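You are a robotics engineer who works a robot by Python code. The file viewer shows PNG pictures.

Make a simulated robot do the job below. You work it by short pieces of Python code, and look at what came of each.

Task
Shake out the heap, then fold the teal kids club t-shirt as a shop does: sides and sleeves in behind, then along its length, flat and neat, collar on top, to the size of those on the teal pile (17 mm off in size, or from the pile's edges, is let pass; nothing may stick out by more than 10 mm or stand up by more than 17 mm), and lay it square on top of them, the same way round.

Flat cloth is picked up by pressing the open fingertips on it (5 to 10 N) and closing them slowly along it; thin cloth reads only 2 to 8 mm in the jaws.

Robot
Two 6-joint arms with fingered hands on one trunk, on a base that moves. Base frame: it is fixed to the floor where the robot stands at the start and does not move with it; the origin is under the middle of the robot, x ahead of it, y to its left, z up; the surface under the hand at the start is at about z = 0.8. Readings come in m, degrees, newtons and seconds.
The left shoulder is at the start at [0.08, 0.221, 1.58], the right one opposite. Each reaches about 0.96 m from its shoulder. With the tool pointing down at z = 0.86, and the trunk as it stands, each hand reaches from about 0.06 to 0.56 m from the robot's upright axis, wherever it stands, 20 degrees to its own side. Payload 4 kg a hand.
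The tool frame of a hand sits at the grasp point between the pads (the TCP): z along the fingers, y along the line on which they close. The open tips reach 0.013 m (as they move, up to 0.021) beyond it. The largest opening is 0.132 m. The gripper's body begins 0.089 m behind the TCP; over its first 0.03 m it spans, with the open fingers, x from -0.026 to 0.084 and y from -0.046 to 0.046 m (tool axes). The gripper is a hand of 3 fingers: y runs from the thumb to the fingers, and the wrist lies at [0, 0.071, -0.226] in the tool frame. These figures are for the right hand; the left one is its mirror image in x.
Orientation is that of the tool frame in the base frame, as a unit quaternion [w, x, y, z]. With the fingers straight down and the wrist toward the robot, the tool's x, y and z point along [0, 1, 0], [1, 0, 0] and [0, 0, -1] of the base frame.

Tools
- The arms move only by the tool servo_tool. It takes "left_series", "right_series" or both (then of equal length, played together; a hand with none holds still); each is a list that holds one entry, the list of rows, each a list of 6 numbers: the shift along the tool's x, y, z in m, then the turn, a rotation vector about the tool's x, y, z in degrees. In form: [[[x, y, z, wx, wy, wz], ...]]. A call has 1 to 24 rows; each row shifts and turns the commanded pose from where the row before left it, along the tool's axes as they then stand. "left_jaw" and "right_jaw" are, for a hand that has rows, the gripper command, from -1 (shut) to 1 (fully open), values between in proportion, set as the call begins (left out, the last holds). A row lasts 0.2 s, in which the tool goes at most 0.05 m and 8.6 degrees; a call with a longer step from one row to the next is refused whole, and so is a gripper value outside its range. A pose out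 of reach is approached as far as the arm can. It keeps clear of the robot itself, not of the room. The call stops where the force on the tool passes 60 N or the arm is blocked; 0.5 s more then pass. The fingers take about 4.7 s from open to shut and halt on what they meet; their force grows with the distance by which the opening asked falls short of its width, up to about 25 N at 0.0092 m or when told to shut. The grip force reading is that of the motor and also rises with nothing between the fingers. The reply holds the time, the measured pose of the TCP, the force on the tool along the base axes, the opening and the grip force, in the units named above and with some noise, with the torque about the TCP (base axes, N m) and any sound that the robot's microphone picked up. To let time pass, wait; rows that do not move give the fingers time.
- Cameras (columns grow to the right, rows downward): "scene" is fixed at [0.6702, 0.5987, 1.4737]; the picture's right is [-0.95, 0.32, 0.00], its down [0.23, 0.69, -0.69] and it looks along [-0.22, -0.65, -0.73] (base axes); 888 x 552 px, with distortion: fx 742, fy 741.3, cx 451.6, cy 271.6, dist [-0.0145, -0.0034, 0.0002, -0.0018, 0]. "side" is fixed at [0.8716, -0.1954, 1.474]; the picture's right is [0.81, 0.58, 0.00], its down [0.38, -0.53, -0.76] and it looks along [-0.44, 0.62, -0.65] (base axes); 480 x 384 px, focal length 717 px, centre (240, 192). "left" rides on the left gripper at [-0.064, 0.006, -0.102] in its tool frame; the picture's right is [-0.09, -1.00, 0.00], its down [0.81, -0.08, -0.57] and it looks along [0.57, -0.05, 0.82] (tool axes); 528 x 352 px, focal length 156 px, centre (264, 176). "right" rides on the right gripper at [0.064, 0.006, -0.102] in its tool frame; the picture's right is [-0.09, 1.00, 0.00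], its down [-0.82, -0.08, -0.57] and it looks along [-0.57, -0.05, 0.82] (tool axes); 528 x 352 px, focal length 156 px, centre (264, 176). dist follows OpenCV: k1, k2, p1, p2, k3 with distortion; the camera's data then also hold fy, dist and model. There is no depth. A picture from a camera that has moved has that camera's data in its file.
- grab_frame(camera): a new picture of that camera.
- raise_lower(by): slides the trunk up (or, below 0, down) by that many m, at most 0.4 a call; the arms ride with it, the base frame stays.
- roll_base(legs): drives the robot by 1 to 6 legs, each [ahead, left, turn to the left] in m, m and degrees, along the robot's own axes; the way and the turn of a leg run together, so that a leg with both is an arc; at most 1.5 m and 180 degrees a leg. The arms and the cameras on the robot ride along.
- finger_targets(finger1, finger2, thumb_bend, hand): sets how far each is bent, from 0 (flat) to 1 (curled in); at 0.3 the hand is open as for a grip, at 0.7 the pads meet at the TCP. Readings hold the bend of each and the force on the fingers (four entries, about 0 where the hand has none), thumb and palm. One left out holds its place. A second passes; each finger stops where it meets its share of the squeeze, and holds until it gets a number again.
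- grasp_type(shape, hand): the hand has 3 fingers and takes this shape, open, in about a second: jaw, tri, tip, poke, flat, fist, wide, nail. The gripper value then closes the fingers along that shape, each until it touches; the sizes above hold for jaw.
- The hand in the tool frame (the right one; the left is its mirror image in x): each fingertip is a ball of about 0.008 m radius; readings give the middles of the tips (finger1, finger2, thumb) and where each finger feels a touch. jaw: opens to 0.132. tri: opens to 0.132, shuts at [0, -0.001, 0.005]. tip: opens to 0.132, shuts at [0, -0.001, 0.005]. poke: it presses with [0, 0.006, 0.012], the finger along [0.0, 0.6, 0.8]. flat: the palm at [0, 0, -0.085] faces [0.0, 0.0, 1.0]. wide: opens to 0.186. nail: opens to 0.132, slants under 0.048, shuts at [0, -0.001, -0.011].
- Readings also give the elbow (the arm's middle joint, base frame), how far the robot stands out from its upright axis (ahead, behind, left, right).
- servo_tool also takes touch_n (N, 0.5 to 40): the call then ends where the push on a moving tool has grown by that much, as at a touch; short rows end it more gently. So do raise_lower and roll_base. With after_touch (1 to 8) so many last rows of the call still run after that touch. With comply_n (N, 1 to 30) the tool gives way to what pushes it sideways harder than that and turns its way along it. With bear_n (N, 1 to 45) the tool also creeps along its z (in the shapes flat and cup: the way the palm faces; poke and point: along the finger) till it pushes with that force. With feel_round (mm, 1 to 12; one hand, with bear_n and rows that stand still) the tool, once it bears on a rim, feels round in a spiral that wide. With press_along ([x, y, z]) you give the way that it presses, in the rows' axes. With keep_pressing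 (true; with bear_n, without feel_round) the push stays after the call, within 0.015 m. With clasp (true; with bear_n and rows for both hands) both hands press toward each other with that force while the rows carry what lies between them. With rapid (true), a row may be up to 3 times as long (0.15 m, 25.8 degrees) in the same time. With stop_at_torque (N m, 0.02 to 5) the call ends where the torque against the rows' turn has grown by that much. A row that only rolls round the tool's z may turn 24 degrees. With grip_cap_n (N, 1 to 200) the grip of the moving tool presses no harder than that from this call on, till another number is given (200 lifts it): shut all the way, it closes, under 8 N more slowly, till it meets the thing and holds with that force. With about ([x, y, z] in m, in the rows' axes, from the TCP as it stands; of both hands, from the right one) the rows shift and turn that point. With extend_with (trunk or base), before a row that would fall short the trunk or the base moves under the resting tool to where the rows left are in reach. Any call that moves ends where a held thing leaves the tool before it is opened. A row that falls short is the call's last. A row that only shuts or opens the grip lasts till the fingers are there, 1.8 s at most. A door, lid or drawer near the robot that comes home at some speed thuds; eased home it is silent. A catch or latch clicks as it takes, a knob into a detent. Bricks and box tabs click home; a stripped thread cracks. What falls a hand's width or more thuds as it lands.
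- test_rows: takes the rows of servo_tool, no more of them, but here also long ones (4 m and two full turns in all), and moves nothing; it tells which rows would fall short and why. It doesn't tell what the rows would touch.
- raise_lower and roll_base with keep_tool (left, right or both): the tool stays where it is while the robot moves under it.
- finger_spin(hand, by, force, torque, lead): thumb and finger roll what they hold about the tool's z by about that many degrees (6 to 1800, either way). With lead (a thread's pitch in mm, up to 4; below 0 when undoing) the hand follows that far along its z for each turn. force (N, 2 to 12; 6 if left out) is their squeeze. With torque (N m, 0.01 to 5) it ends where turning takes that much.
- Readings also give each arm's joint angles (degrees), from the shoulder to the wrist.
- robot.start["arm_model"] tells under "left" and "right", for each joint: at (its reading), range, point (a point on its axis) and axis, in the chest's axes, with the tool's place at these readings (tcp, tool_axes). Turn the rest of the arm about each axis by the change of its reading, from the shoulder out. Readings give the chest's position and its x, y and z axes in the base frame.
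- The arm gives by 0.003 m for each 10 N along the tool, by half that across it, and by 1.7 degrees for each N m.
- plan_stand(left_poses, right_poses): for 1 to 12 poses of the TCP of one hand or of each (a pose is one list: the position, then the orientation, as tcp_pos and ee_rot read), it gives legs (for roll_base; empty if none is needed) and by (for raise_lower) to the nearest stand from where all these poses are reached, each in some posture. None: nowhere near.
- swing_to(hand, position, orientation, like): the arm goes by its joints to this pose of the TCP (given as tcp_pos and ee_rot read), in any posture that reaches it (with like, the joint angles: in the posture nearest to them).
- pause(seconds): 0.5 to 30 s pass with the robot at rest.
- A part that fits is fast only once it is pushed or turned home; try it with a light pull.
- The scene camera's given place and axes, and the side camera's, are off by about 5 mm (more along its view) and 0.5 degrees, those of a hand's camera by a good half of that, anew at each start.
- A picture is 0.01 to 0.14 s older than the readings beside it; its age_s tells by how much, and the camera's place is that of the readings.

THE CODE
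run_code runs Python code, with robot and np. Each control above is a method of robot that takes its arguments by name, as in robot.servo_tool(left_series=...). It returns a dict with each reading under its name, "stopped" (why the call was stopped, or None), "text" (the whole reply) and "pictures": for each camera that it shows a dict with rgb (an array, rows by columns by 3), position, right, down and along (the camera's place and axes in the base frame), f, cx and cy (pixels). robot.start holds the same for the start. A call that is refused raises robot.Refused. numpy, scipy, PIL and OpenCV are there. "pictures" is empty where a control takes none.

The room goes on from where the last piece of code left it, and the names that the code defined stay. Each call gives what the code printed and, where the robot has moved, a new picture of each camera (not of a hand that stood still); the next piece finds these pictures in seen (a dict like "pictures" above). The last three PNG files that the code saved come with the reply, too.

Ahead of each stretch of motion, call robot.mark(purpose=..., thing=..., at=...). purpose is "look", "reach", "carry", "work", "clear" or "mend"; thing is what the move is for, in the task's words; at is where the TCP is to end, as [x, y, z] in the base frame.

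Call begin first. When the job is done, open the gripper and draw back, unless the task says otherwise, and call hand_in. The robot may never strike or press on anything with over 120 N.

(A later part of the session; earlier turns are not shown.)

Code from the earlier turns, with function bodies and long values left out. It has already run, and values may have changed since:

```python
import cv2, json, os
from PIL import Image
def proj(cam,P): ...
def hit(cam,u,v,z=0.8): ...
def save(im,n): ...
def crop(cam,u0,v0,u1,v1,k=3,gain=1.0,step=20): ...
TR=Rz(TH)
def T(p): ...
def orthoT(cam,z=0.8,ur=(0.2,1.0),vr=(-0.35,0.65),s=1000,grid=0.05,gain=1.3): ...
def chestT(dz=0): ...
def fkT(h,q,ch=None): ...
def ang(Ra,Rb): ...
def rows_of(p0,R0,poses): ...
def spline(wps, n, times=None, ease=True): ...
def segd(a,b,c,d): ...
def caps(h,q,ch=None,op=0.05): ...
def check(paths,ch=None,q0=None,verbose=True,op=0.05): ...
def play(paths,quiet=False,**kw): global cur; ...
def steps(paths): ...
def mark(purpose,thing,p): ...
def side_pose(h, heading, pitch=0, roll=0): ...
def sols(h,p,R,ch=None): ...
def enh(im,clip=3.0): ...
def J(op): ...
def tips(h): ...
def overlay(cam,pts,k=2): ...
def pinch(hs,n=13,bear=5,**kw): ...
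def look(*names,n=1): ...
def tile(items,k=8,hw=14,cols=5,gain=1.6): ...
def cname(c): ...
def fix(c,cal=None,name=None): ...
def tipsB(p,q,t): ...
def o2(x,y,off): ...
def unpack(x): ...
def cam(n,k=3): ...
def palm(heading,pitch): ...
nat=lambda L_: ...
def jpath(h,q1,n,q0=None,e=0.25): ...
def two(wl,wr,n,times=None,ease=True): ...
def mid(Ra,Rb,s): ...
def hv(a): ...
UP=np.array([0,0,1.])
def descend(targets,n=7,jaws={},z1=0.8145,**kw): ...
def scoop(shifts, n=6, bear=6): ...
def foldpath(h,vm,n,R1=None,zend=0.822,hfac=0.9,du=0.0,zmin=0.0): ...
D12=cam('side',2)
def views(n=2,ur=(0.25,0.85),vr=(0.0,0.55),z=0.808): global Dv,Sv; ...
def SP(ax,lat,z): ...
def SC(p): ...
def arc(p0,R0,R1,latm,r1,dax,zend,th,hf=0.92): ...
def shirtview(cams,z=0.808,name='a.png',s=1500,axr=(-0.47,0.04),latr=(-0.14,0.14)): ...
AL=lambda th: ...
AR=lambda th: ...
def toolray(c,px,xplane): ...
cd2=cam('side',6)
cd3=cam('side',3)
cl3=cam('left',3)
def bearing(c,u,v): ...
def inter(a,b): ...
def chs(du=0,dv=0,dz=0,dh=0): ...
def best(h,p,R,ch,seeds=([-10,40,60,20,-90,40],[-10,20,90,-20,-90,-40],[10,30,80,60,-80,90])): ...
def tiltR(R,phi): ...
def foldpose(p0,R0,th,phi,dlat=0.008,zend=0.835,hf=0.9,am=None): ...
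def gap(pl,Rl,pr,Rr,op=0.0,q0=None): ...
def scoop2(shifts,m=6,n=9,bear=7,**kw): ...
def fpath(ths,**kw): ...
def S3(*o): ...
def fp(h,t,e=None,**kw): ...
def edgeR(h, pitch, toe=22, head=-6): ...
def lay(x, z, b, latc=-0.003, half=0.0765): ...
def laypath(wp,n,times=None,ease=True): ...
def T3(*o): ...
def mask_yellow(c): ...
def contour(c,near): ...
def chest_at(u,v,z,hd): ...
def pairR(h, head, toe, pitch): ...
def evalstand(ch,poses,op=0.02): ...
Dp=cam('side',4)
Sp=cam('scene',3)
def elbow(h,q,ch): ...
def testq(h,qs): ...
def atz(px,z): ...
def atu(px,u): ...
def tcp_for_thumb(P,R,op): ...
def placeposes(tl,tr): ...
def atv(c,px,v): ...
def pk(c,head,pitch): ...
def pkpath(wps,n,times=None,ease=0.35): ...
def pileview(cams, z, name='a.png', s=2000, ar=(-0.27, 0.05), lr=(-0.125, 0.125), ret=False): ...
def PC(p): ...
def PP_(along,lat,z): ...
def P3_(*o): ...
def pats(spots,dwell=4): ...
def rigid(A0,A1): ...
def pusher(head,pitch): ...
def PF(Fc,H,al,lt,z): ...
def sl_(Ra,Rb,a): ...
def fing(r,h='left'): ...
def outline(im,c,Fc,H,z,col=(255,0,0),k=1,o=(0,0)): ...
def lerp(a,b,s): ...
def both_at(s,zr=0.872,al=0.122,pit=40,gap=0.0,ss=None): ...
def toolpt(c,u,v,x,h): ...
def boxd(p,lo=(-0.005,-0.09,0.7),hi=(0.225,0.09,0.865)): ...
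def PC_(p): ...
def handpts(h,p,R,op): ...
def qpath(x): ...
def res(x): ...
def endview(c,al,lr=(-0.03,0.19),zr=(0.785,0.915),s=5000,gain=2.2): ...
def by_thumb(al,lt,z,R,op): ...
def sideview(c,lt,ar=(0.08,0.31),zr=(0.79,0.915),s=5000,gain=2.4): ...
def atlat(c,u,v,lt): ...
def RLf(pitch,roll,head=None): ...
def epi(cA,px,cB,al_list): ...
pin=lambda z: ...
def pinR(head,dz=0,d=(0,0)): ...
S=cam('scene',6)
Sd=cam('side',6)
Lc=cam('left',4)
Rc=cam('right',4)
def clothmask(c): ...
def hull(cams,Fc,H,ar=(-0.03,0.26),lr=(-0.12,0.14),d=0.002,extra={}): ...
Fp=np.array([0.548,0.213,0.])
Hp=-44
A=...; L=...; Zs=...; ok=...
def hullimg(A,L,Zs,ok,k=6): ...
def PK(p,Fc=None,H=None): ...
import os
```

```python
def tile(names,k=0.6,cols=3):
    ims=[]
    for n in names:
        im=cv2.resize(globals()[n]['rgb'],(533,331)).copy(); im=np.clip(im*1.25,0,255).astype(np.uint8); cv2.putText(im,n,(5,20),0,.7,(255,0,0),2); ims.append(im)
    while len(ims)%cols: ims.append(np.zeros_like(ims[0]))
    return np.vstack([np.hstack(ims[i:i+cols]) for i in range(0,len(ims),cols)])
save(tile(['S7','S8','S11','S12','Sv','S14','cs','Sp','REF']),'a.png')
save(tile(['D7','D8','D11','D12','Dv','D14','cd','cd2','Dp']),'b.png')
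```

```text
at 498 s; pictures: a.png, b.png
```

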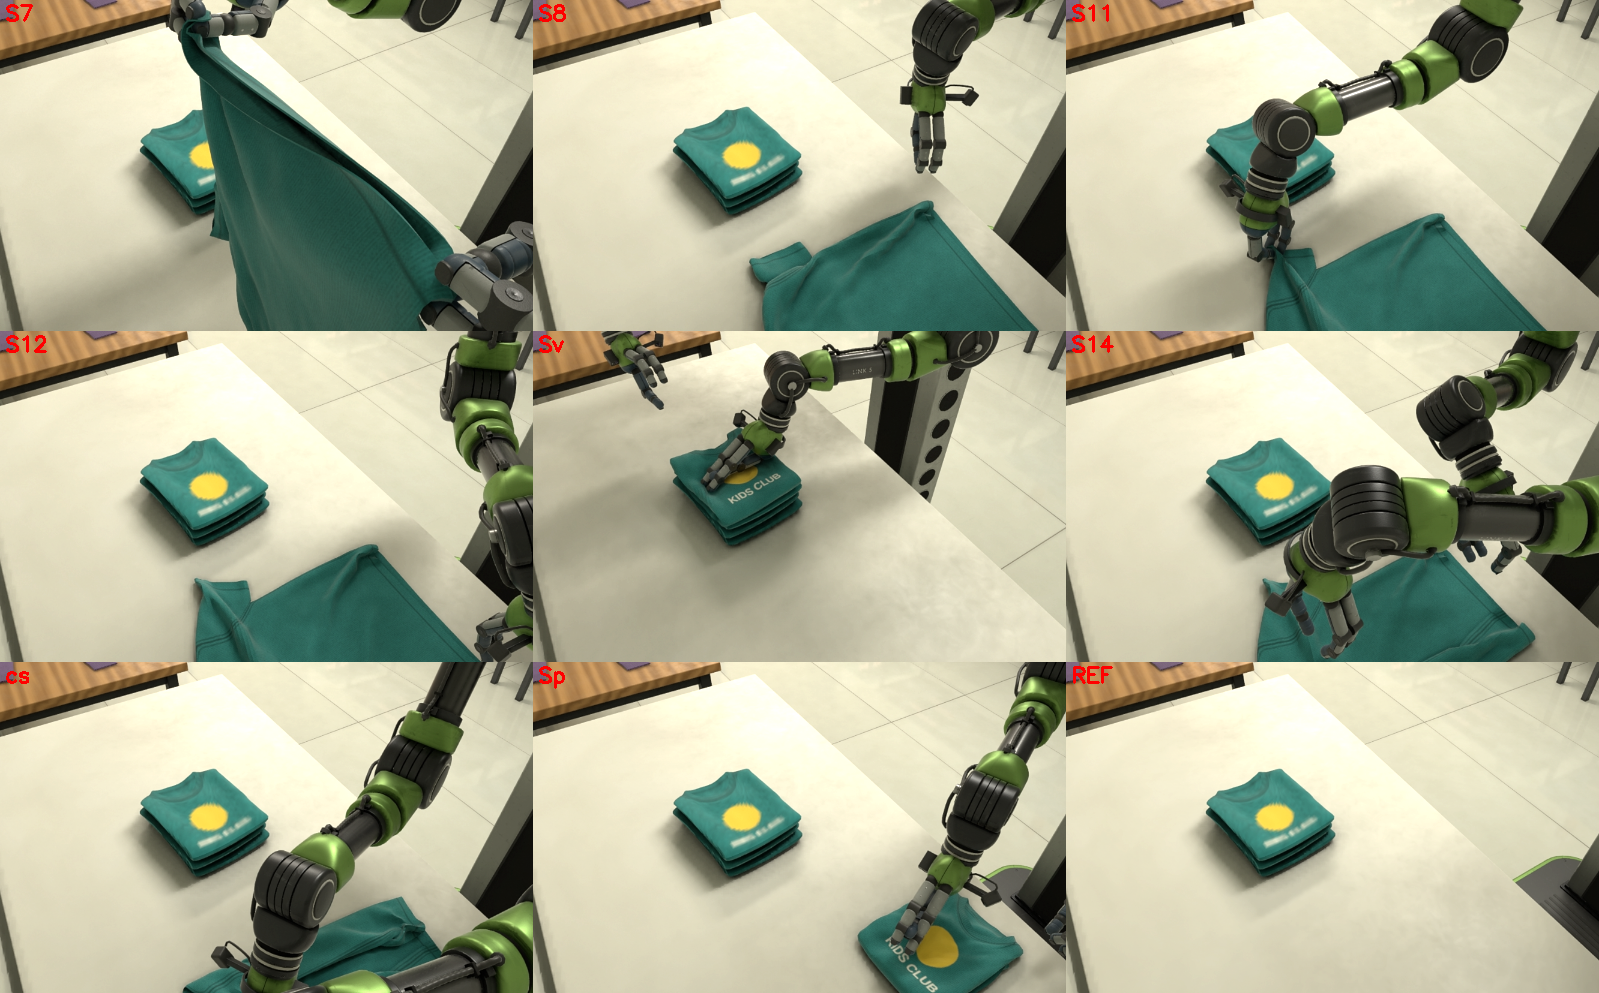

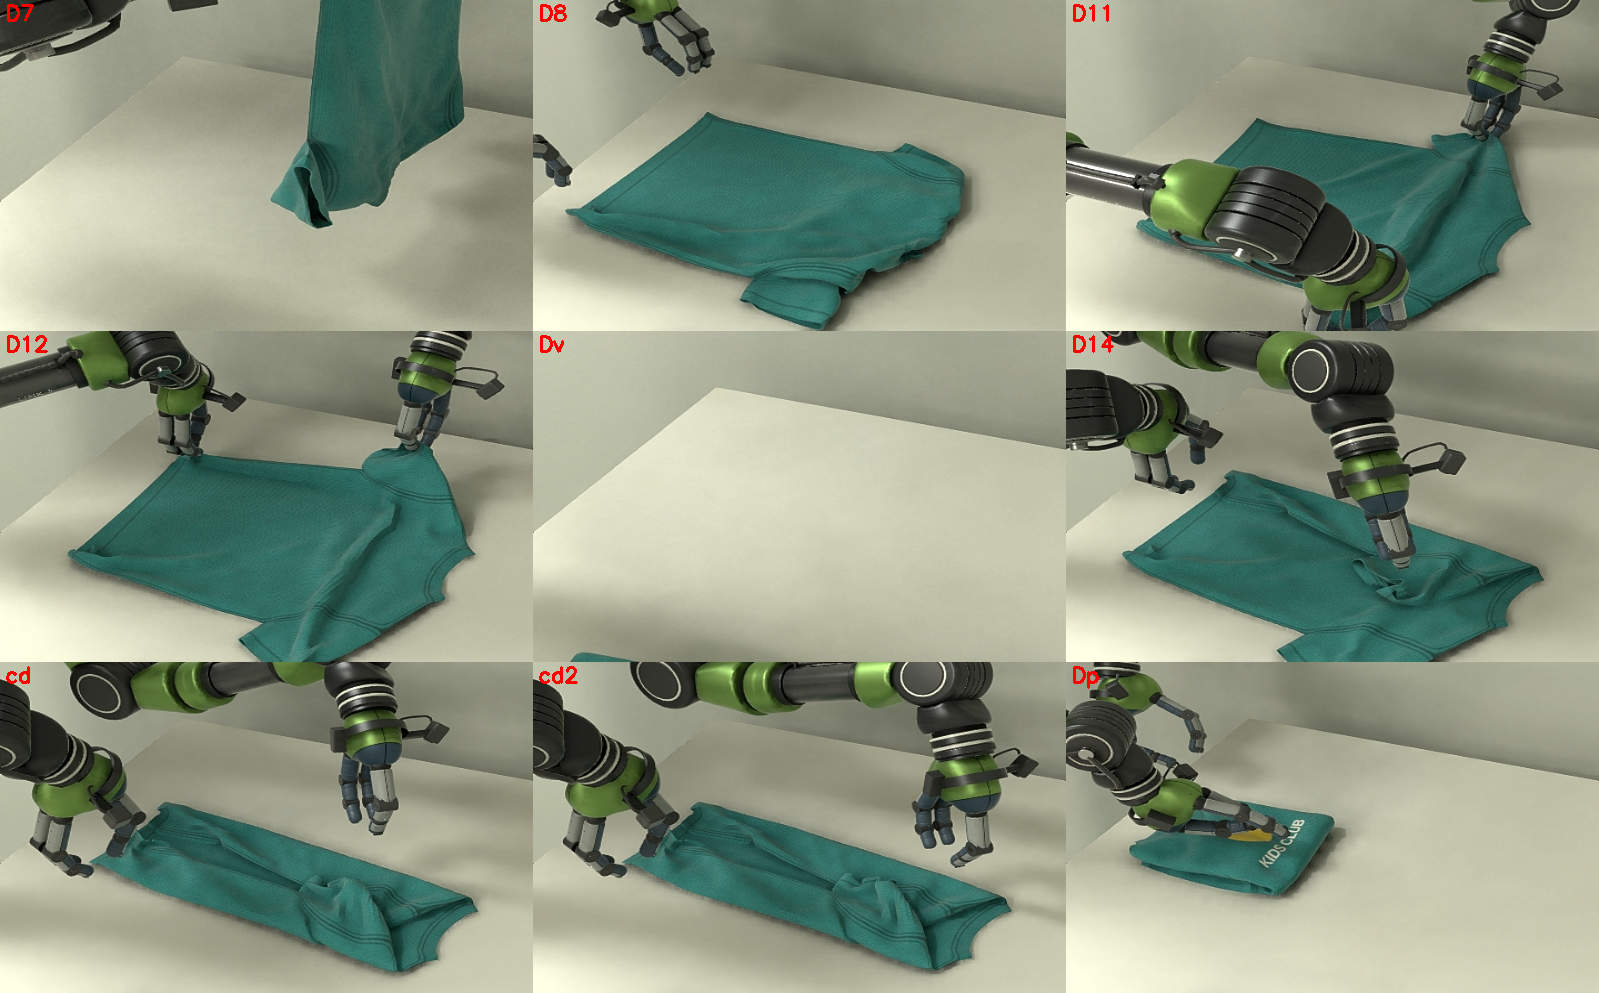

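```python
a=orthoT(Sp,0.815,(0.2,0.6),(0.05,0.45),s=2000,grid=0.05); b=orthoT(Dp,0.815,(0.2,0.6),(0.05,0.45),s=2000,grid=0.05)
save(np.hstack([a,b]),'a.png')
save(crop(cd2,60,140,470,384,3,1.4),'b.png')
save(crop(Dp,40,140,240,290,5,1.4),'c.png')
```

```text
at 498 s; pictures: a.png, b.png, c.png
```

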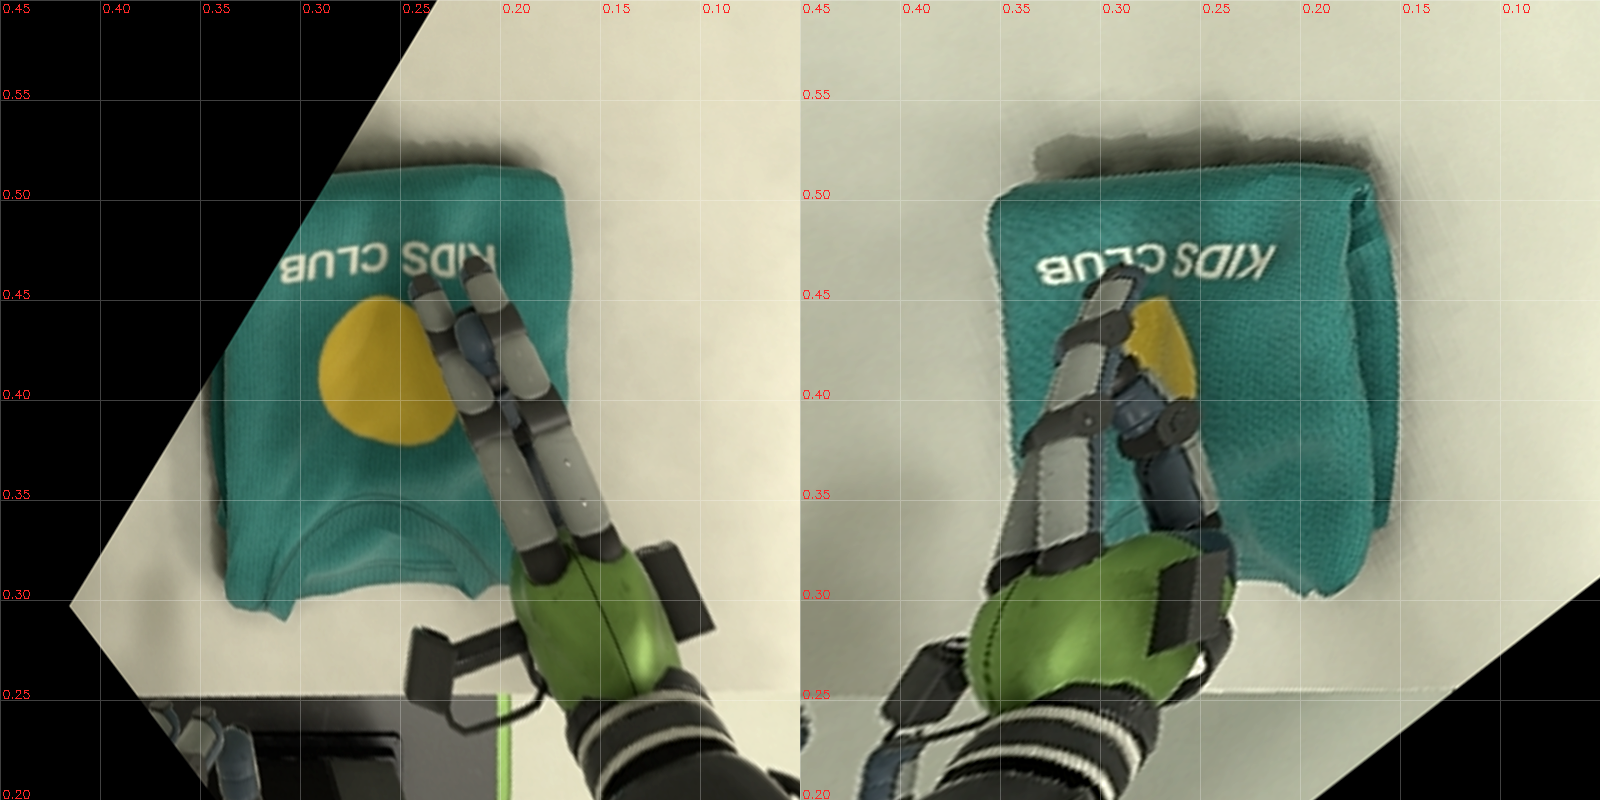

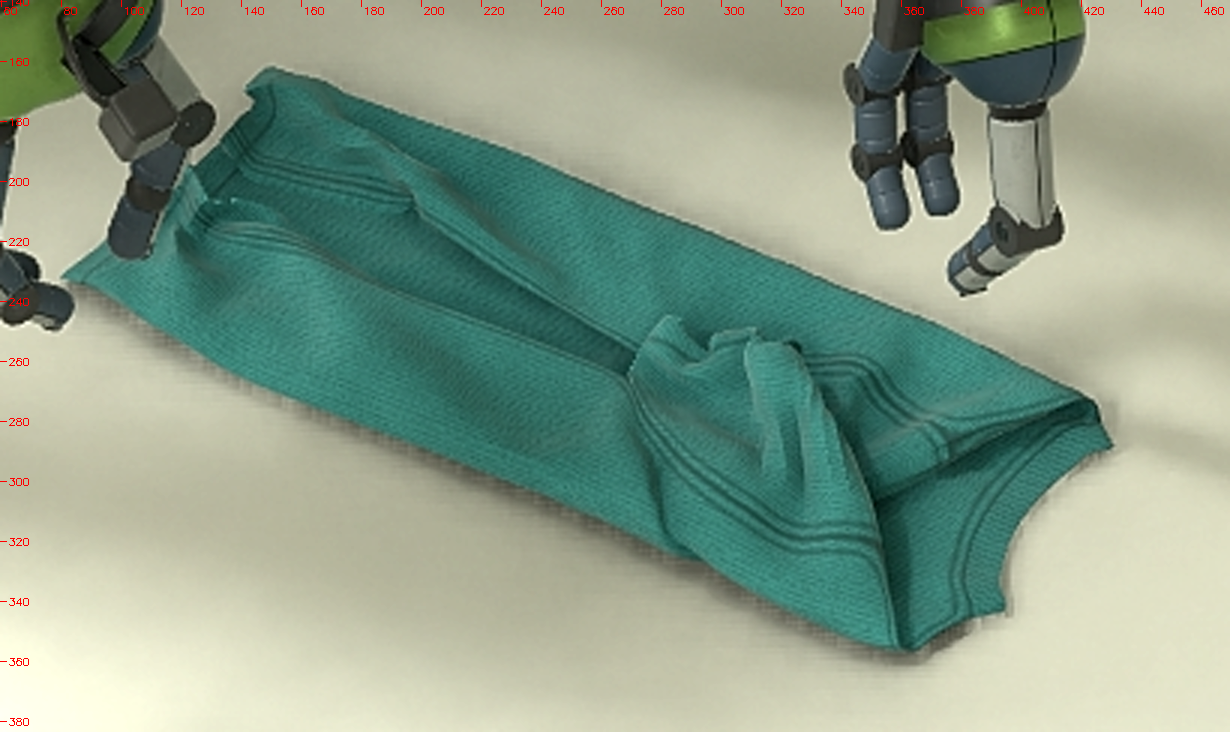

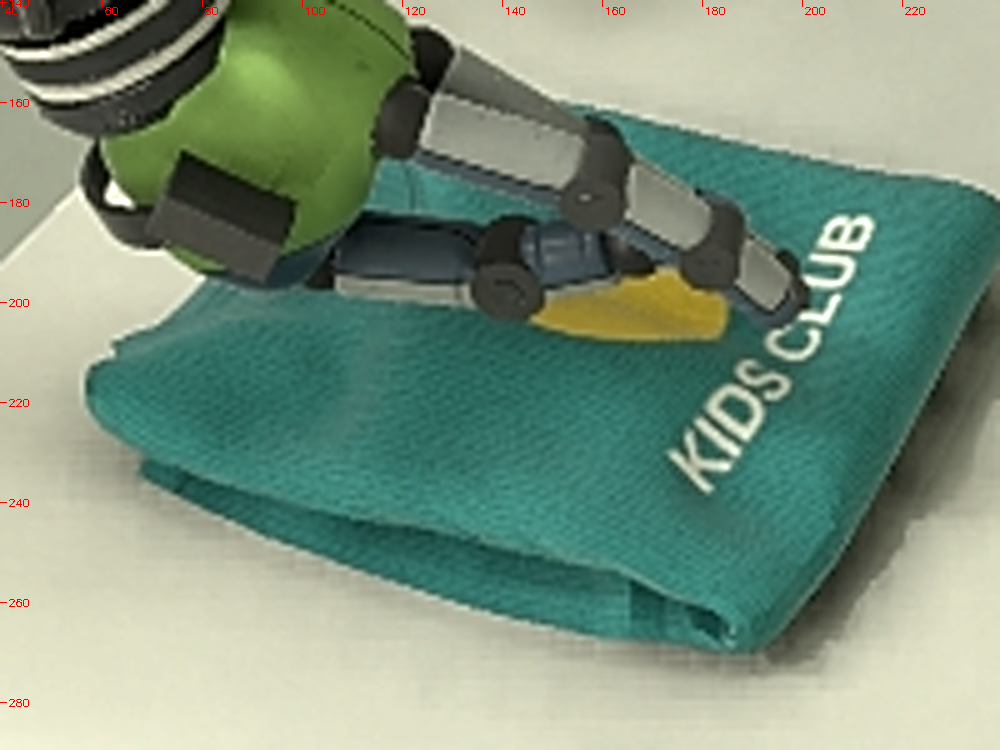

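```python
save(crop(cd3,60,140,470,384,3,1.4),'a.png')
save(np.hstack([crop(cl3,0,0,528,352,2,1.4)]),'b.png')
a=orthoT(cd3,0.808,(0.25,0.78),(0.08,0.44),s=2000,grid=0.05); b=orthoT(D12,0.803,(0.25,0.78),(-0.02,0.54),s=2000,grid=0.05)
save(np.hstack([a,b]),'c.png')
```

```text
at 498 s; pictures: a.png, b.png, c.png
```

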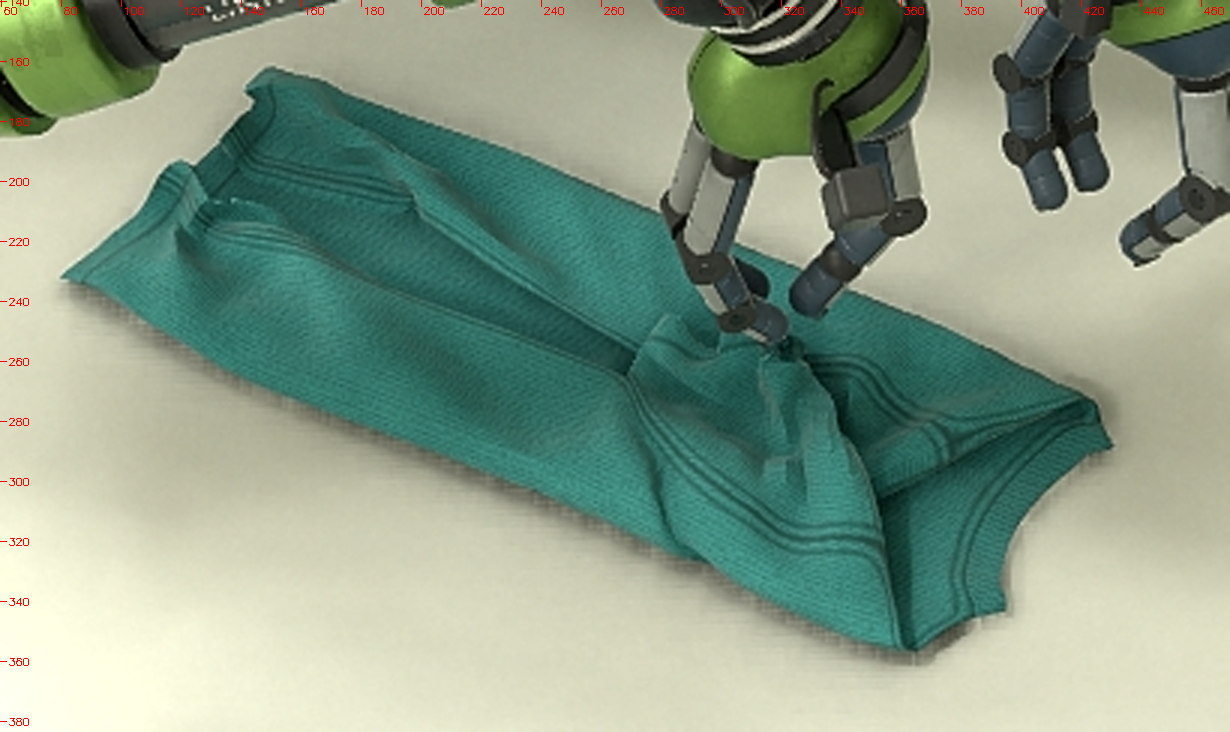

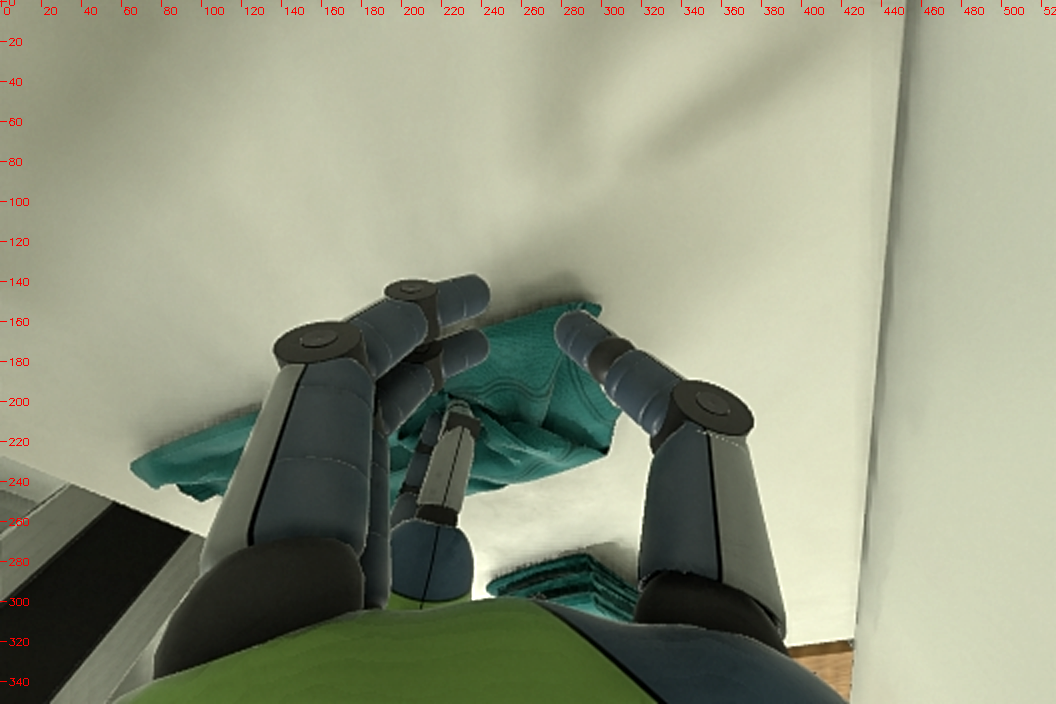

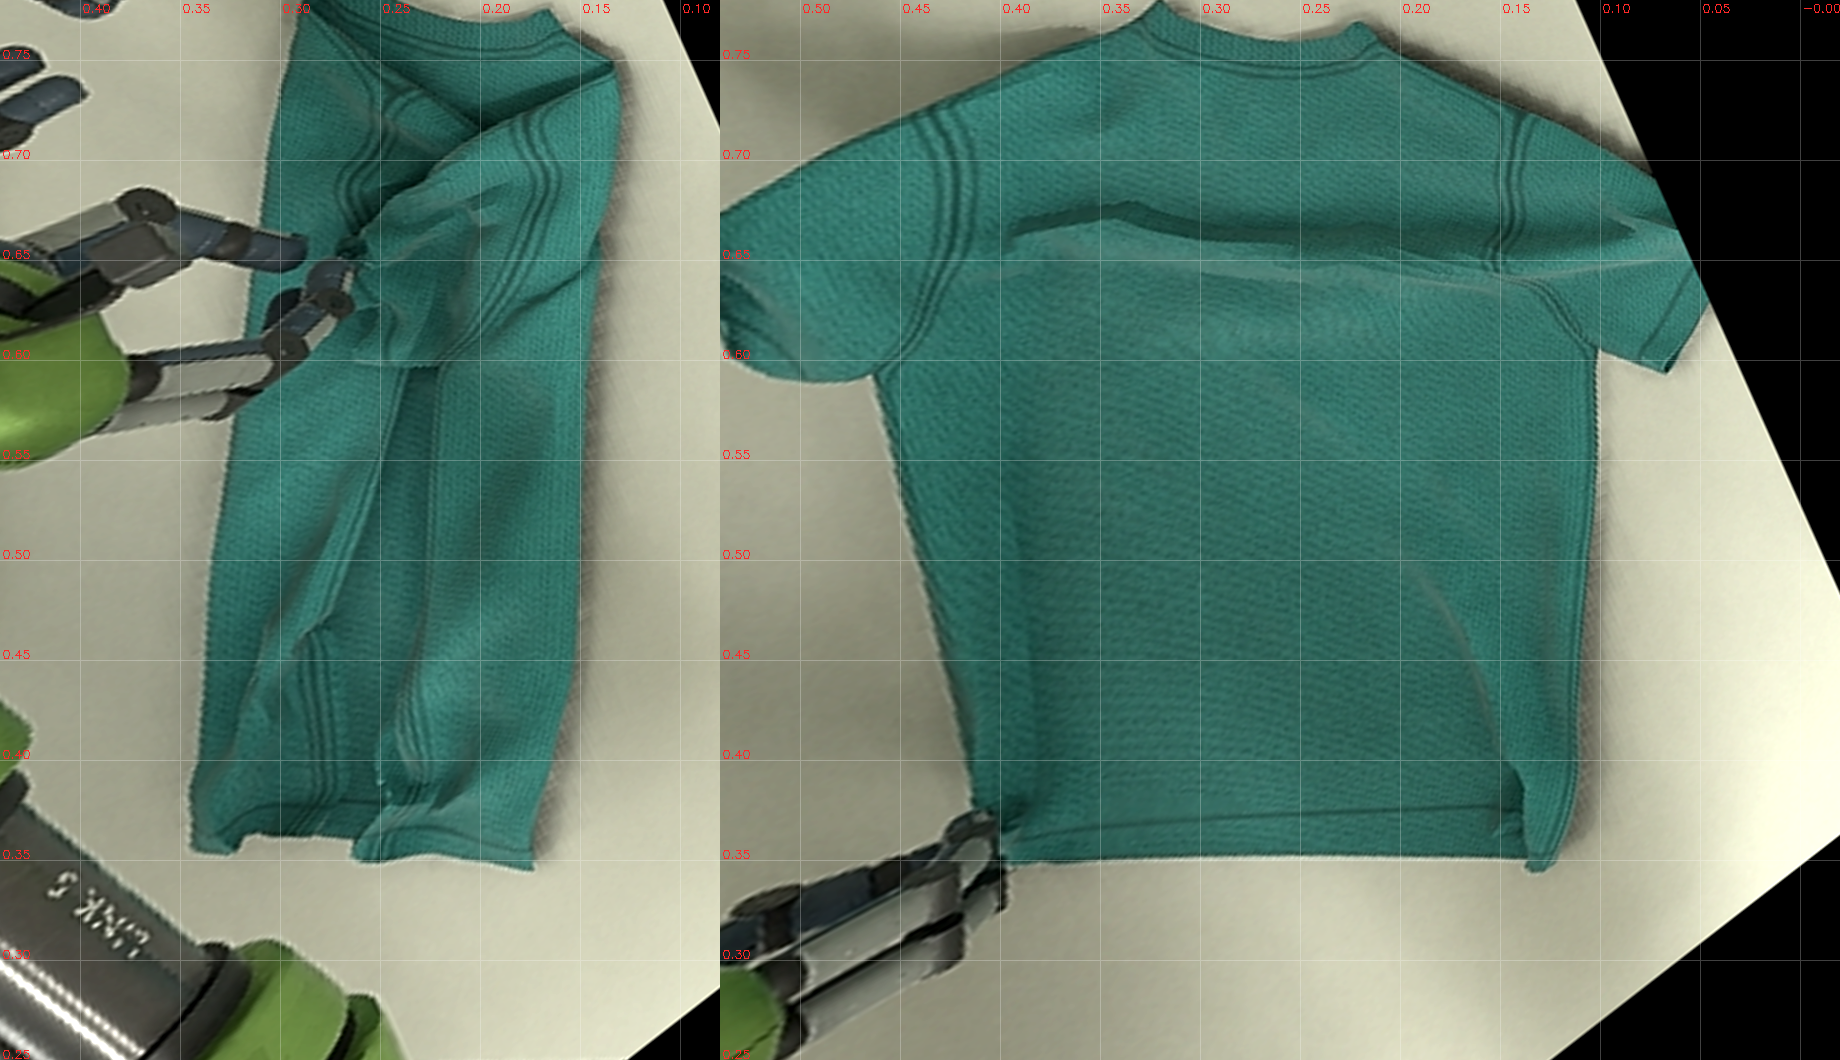

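```python
fs=sorted(os.listdir('pics'),key=lambda f:os.path.getmtime('pics/'+f)); print(len(fs),fs[:6],fs[-6:])
sd=[f for f in fs if 'side' in f and f.endswith('png')]; print(len(sd),sd[::40])
```

```text
3358 ['213_right.png', '893_side.png', '171_side.png', '424_side.png', '222_right.json', '321_left.json'] ['1390_right.png', '503_side.png', '719_right.png', '439_right.json', '238_right.png', '671_scene.png']
397 ['893_side.png', '1464_side.png', '1438_side.png', '469_side.png', '195_side.png', '268_side.png', '1268_side.png', '207_side.png', '372_side.png', '099_side.png']
at 498 s; pictures: none, as the robot has not moved
```

```python
sd=sorted(sd,key=lambda f:int(f.split('_')[0]))
def ld(f): return np.array(Image.open('pics/'+f).convert('RGB'))
ref=cd3['rgb'].astype(float); dd=[np.abs(ld(f)-ref).mean() for f in sd]; i0=int(np.argmin(dd)); print(i0,sd[i0])
sel=[];last=None
for f in sd[i0:]:
    im=ld(f)
    if last is None or (np.abs(im.astype(float)-last).max(2)>40).mean()>0.01: sel.append(f); last=im.astype(float)
print(len(sel))
def tl(fl,cols=4):
    ims=[]
    for f in fl:
        im=np.clip(ld(f)*1.25,0,255).astype(np.uint8); cv2.putText(im,f,(5,20),0,.7,(255,0,0),2); ims.append(im)
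    while len(ims)%cols: ims.append(np.zeros_like(ims[0]))
    return np.vstack([np.hstack(ims[i:i+cols]) for i in range(0,len(ims),cols)])
save(tl(sel[:12]),'a.png'); save(tl(sel[12:24]),'b.png'); save(tl(sel[24:36]),'c.png')
```

```text
169 471_side.png
57
at 498 s; pictures: a.png, b.png, c.png
```

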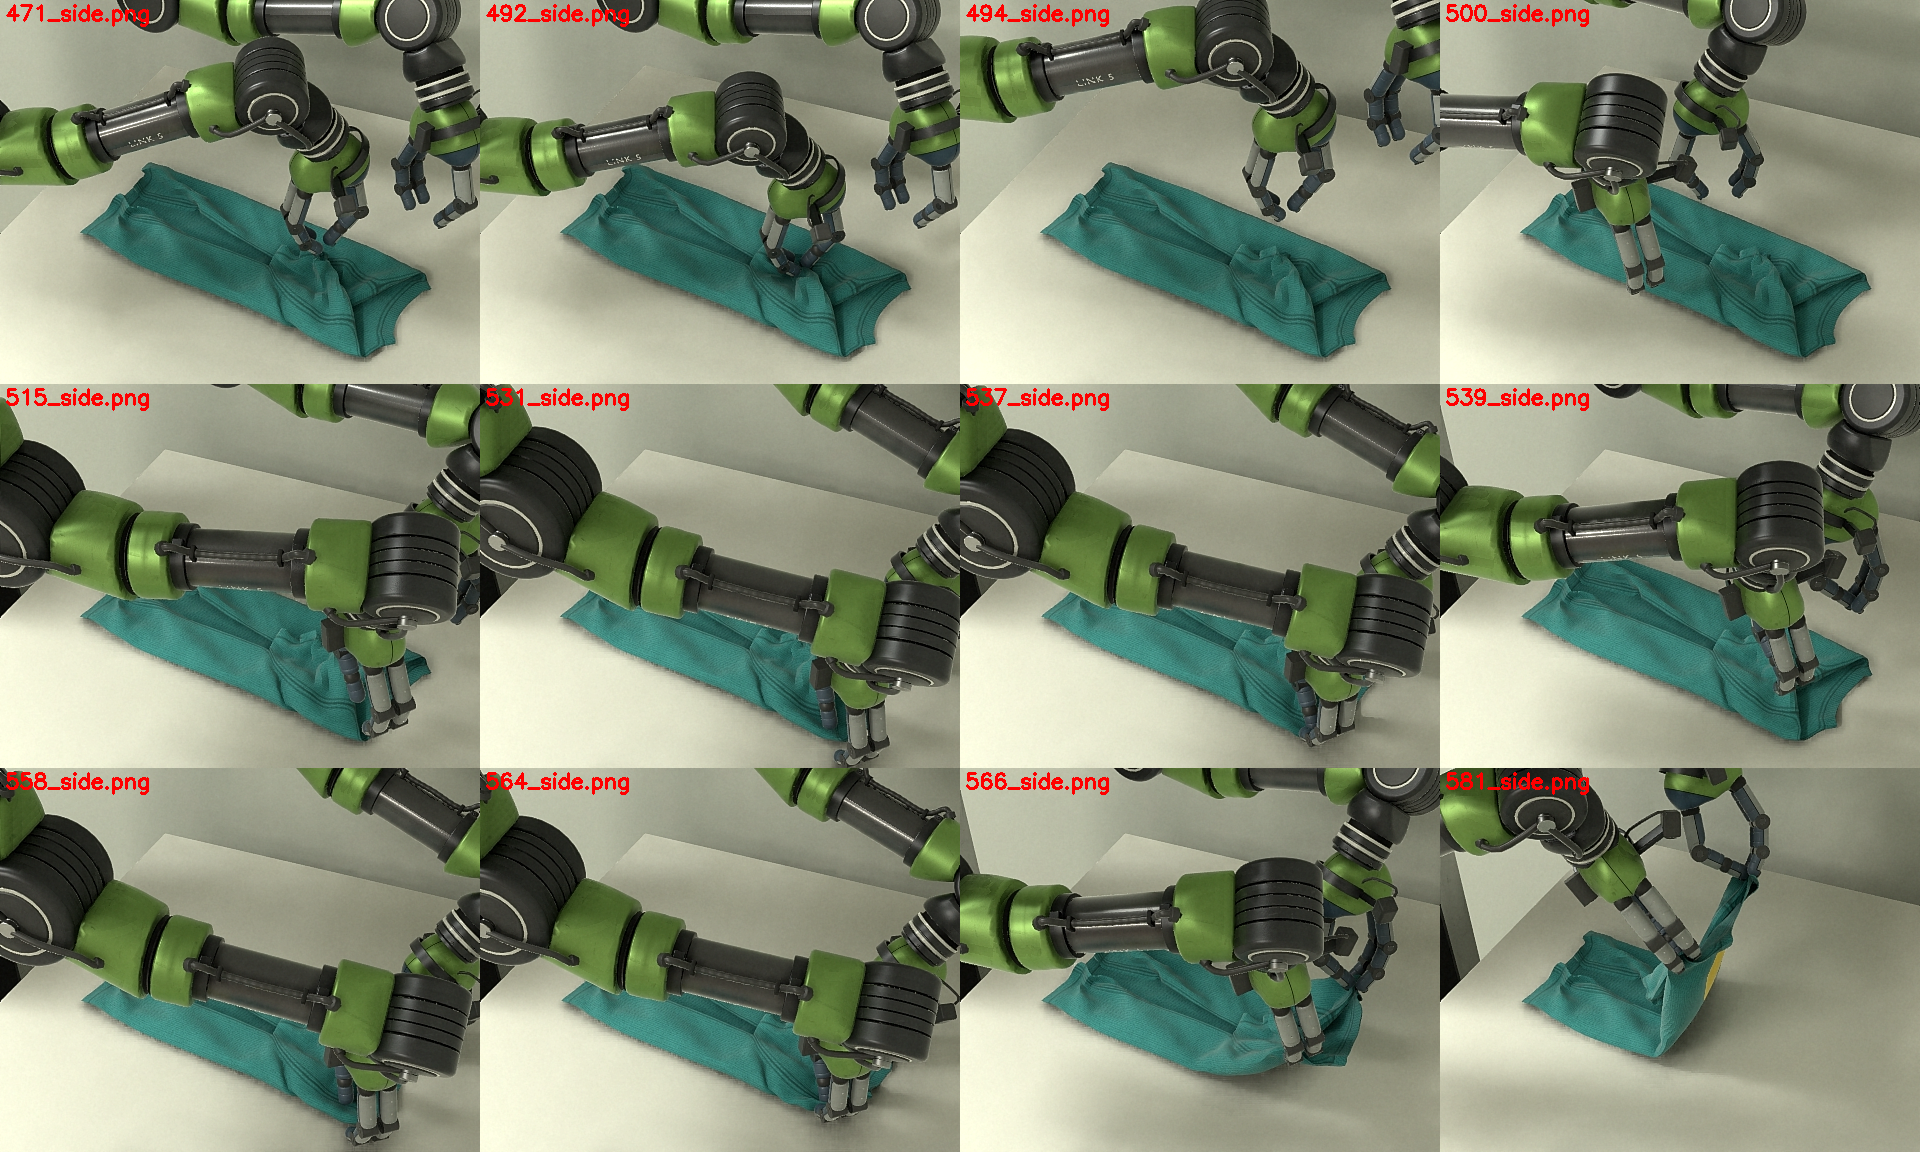

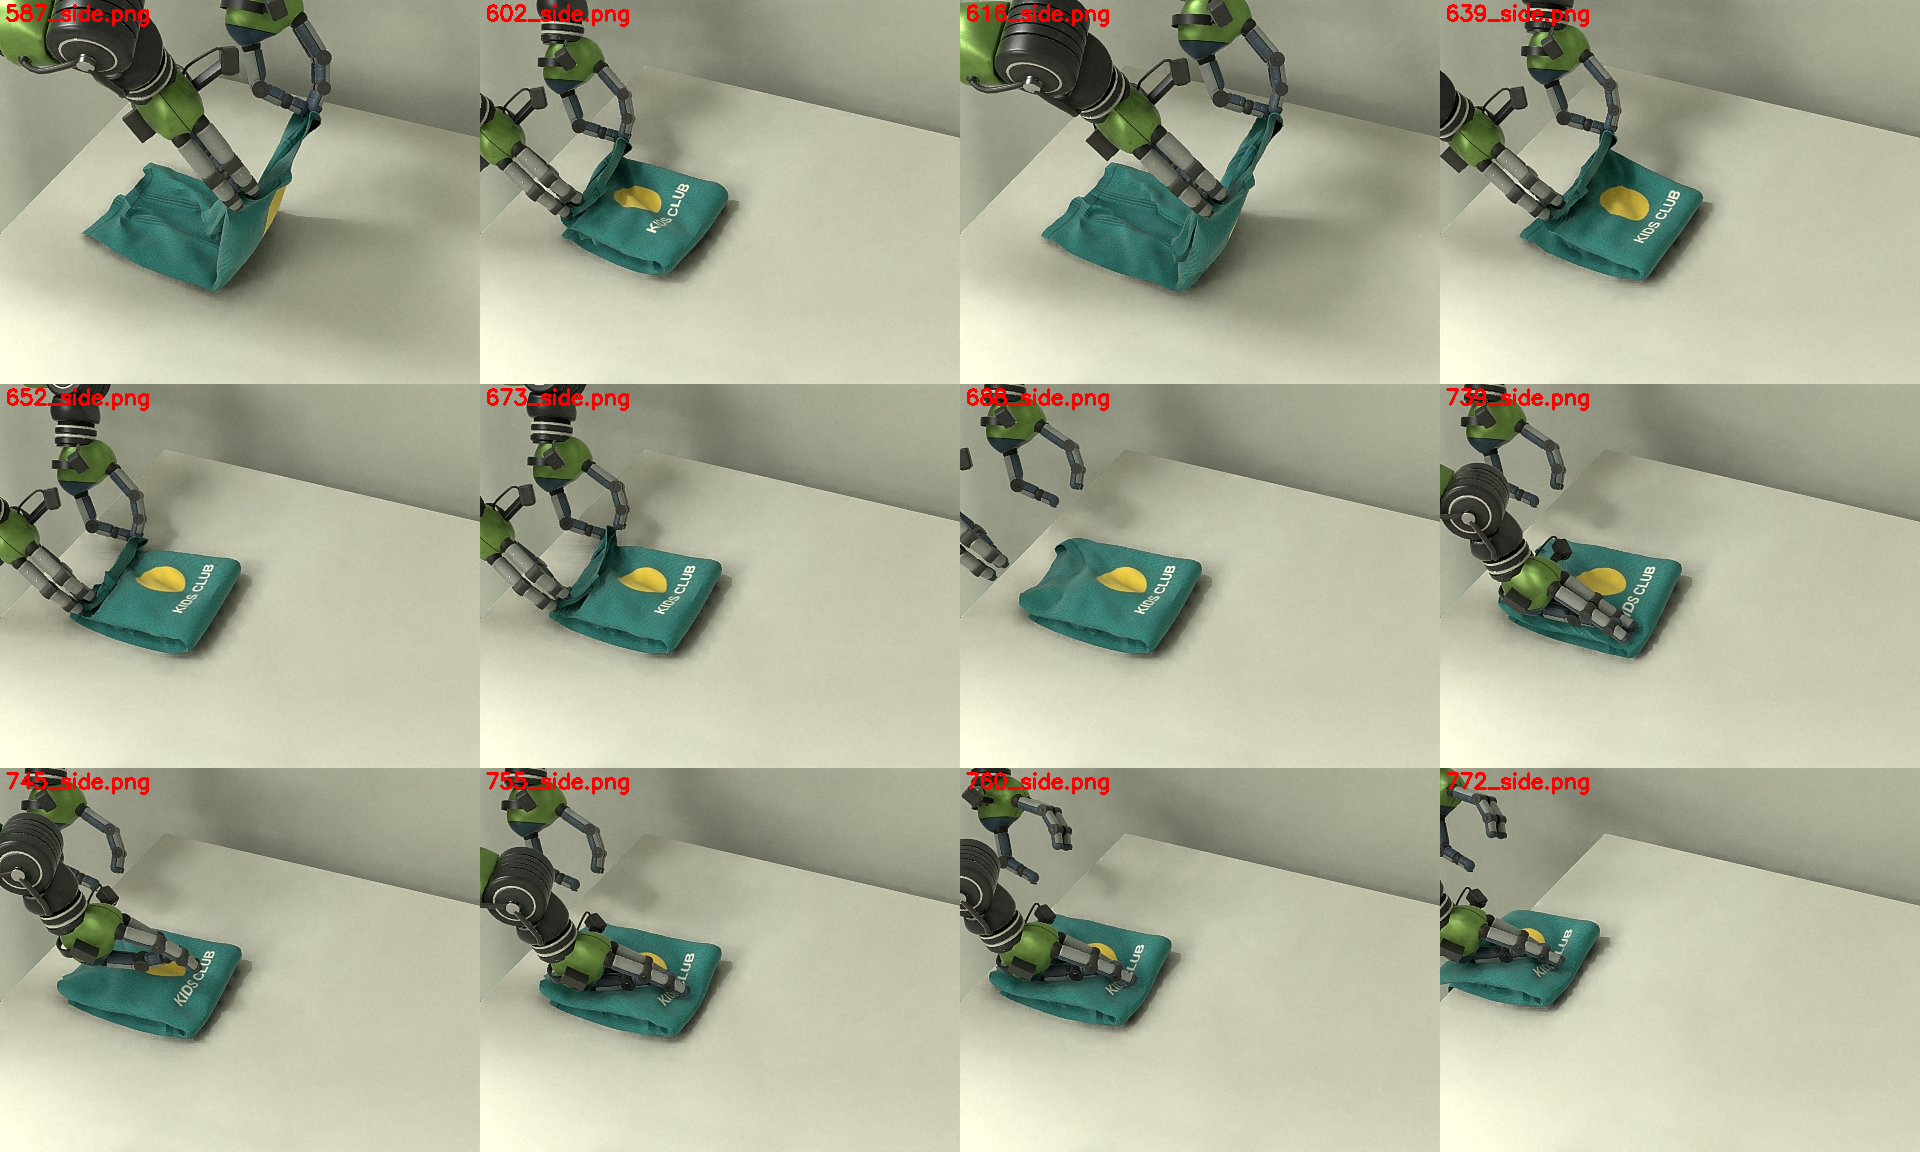

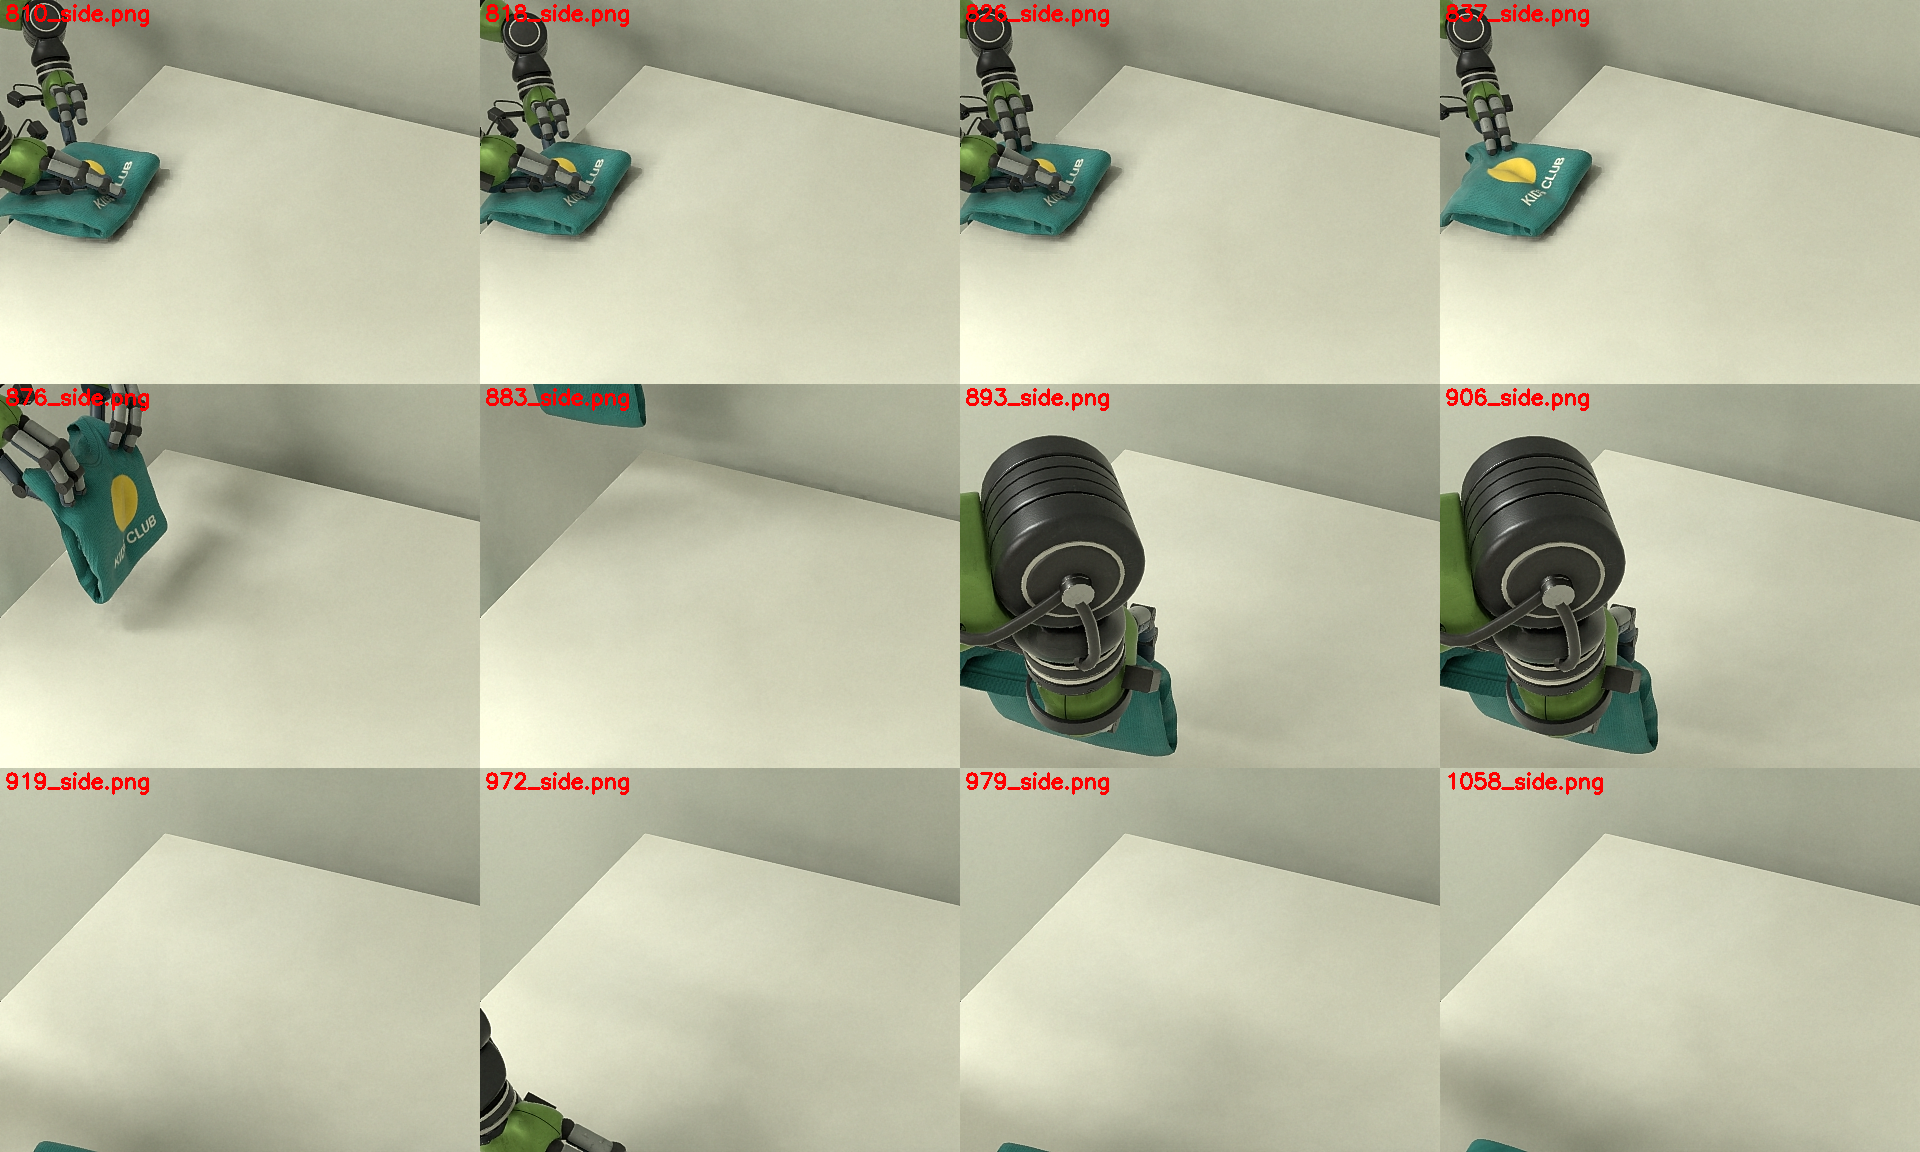

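```python
save(crop(S,245,160,490,365,5,1.5,10),'a.png')
for z in (0.85,0.86):
    print(z,{k:PC(T(hit(S,*p,z))) for k,p in {'fsh':(262,228),'fneck':(281,208),'nneck':(353,179),'nsh':(388,176),'nfold':(470,262),'ffold':(340.5,326)}.items()})
print({k:PC(T(hit(S,*p,z))) for k,p,z in [('bottom ffold',(345,354),0.807),('bottom nfold',(470,292),0.807),('low fsh',(261,241),0.835)]})
save(orthoT(S,0.857,(0.40,0.70),(-0.32,0.0),s=3000,grid=0.05),'b.png')
```

```text
0.85 {'fsh': array([0.2035, 0.0864, 0.85  ]), 'fneck': array([0.2239, 0.051 , 0.85  ]), 'nneck': array([ 0.2224, -0.0521,  0.85  ]), 'nsh': array([ 0.2015, -0.0932,  0.85  ]), 'nfold': array([ 0.0107, -0.0894,  0.85  ]), 'ffold': array([0.0118, 0.0826, 0.85  ])}
0.86 {'fsh': array([0.1926, 0.0895, 0.86  ]), 'fneck': array([0.2127, 0.0546, 0.86  ]), 'nneck': array([ 0.2112, -0.0468,  0.86  ]), 'nsh': array([ 0.1906, -0.0873,  0.86  ]), 'nfold': array([ 0.0029, -0.0835,  0.86  ]), 'ffold': array([0.004 , 0.0857, 0.86  ])}
{'bottom ffold': array([0.007 , 0.0848, 0.807 ]), 'bottom nfold': array([ 0.0032, -0.085 ,  0.807 ]), 'low fsh': array([0.1989, 0.0929, 0.835 ])}
at 498 s; pictures: a.png, b.png
```

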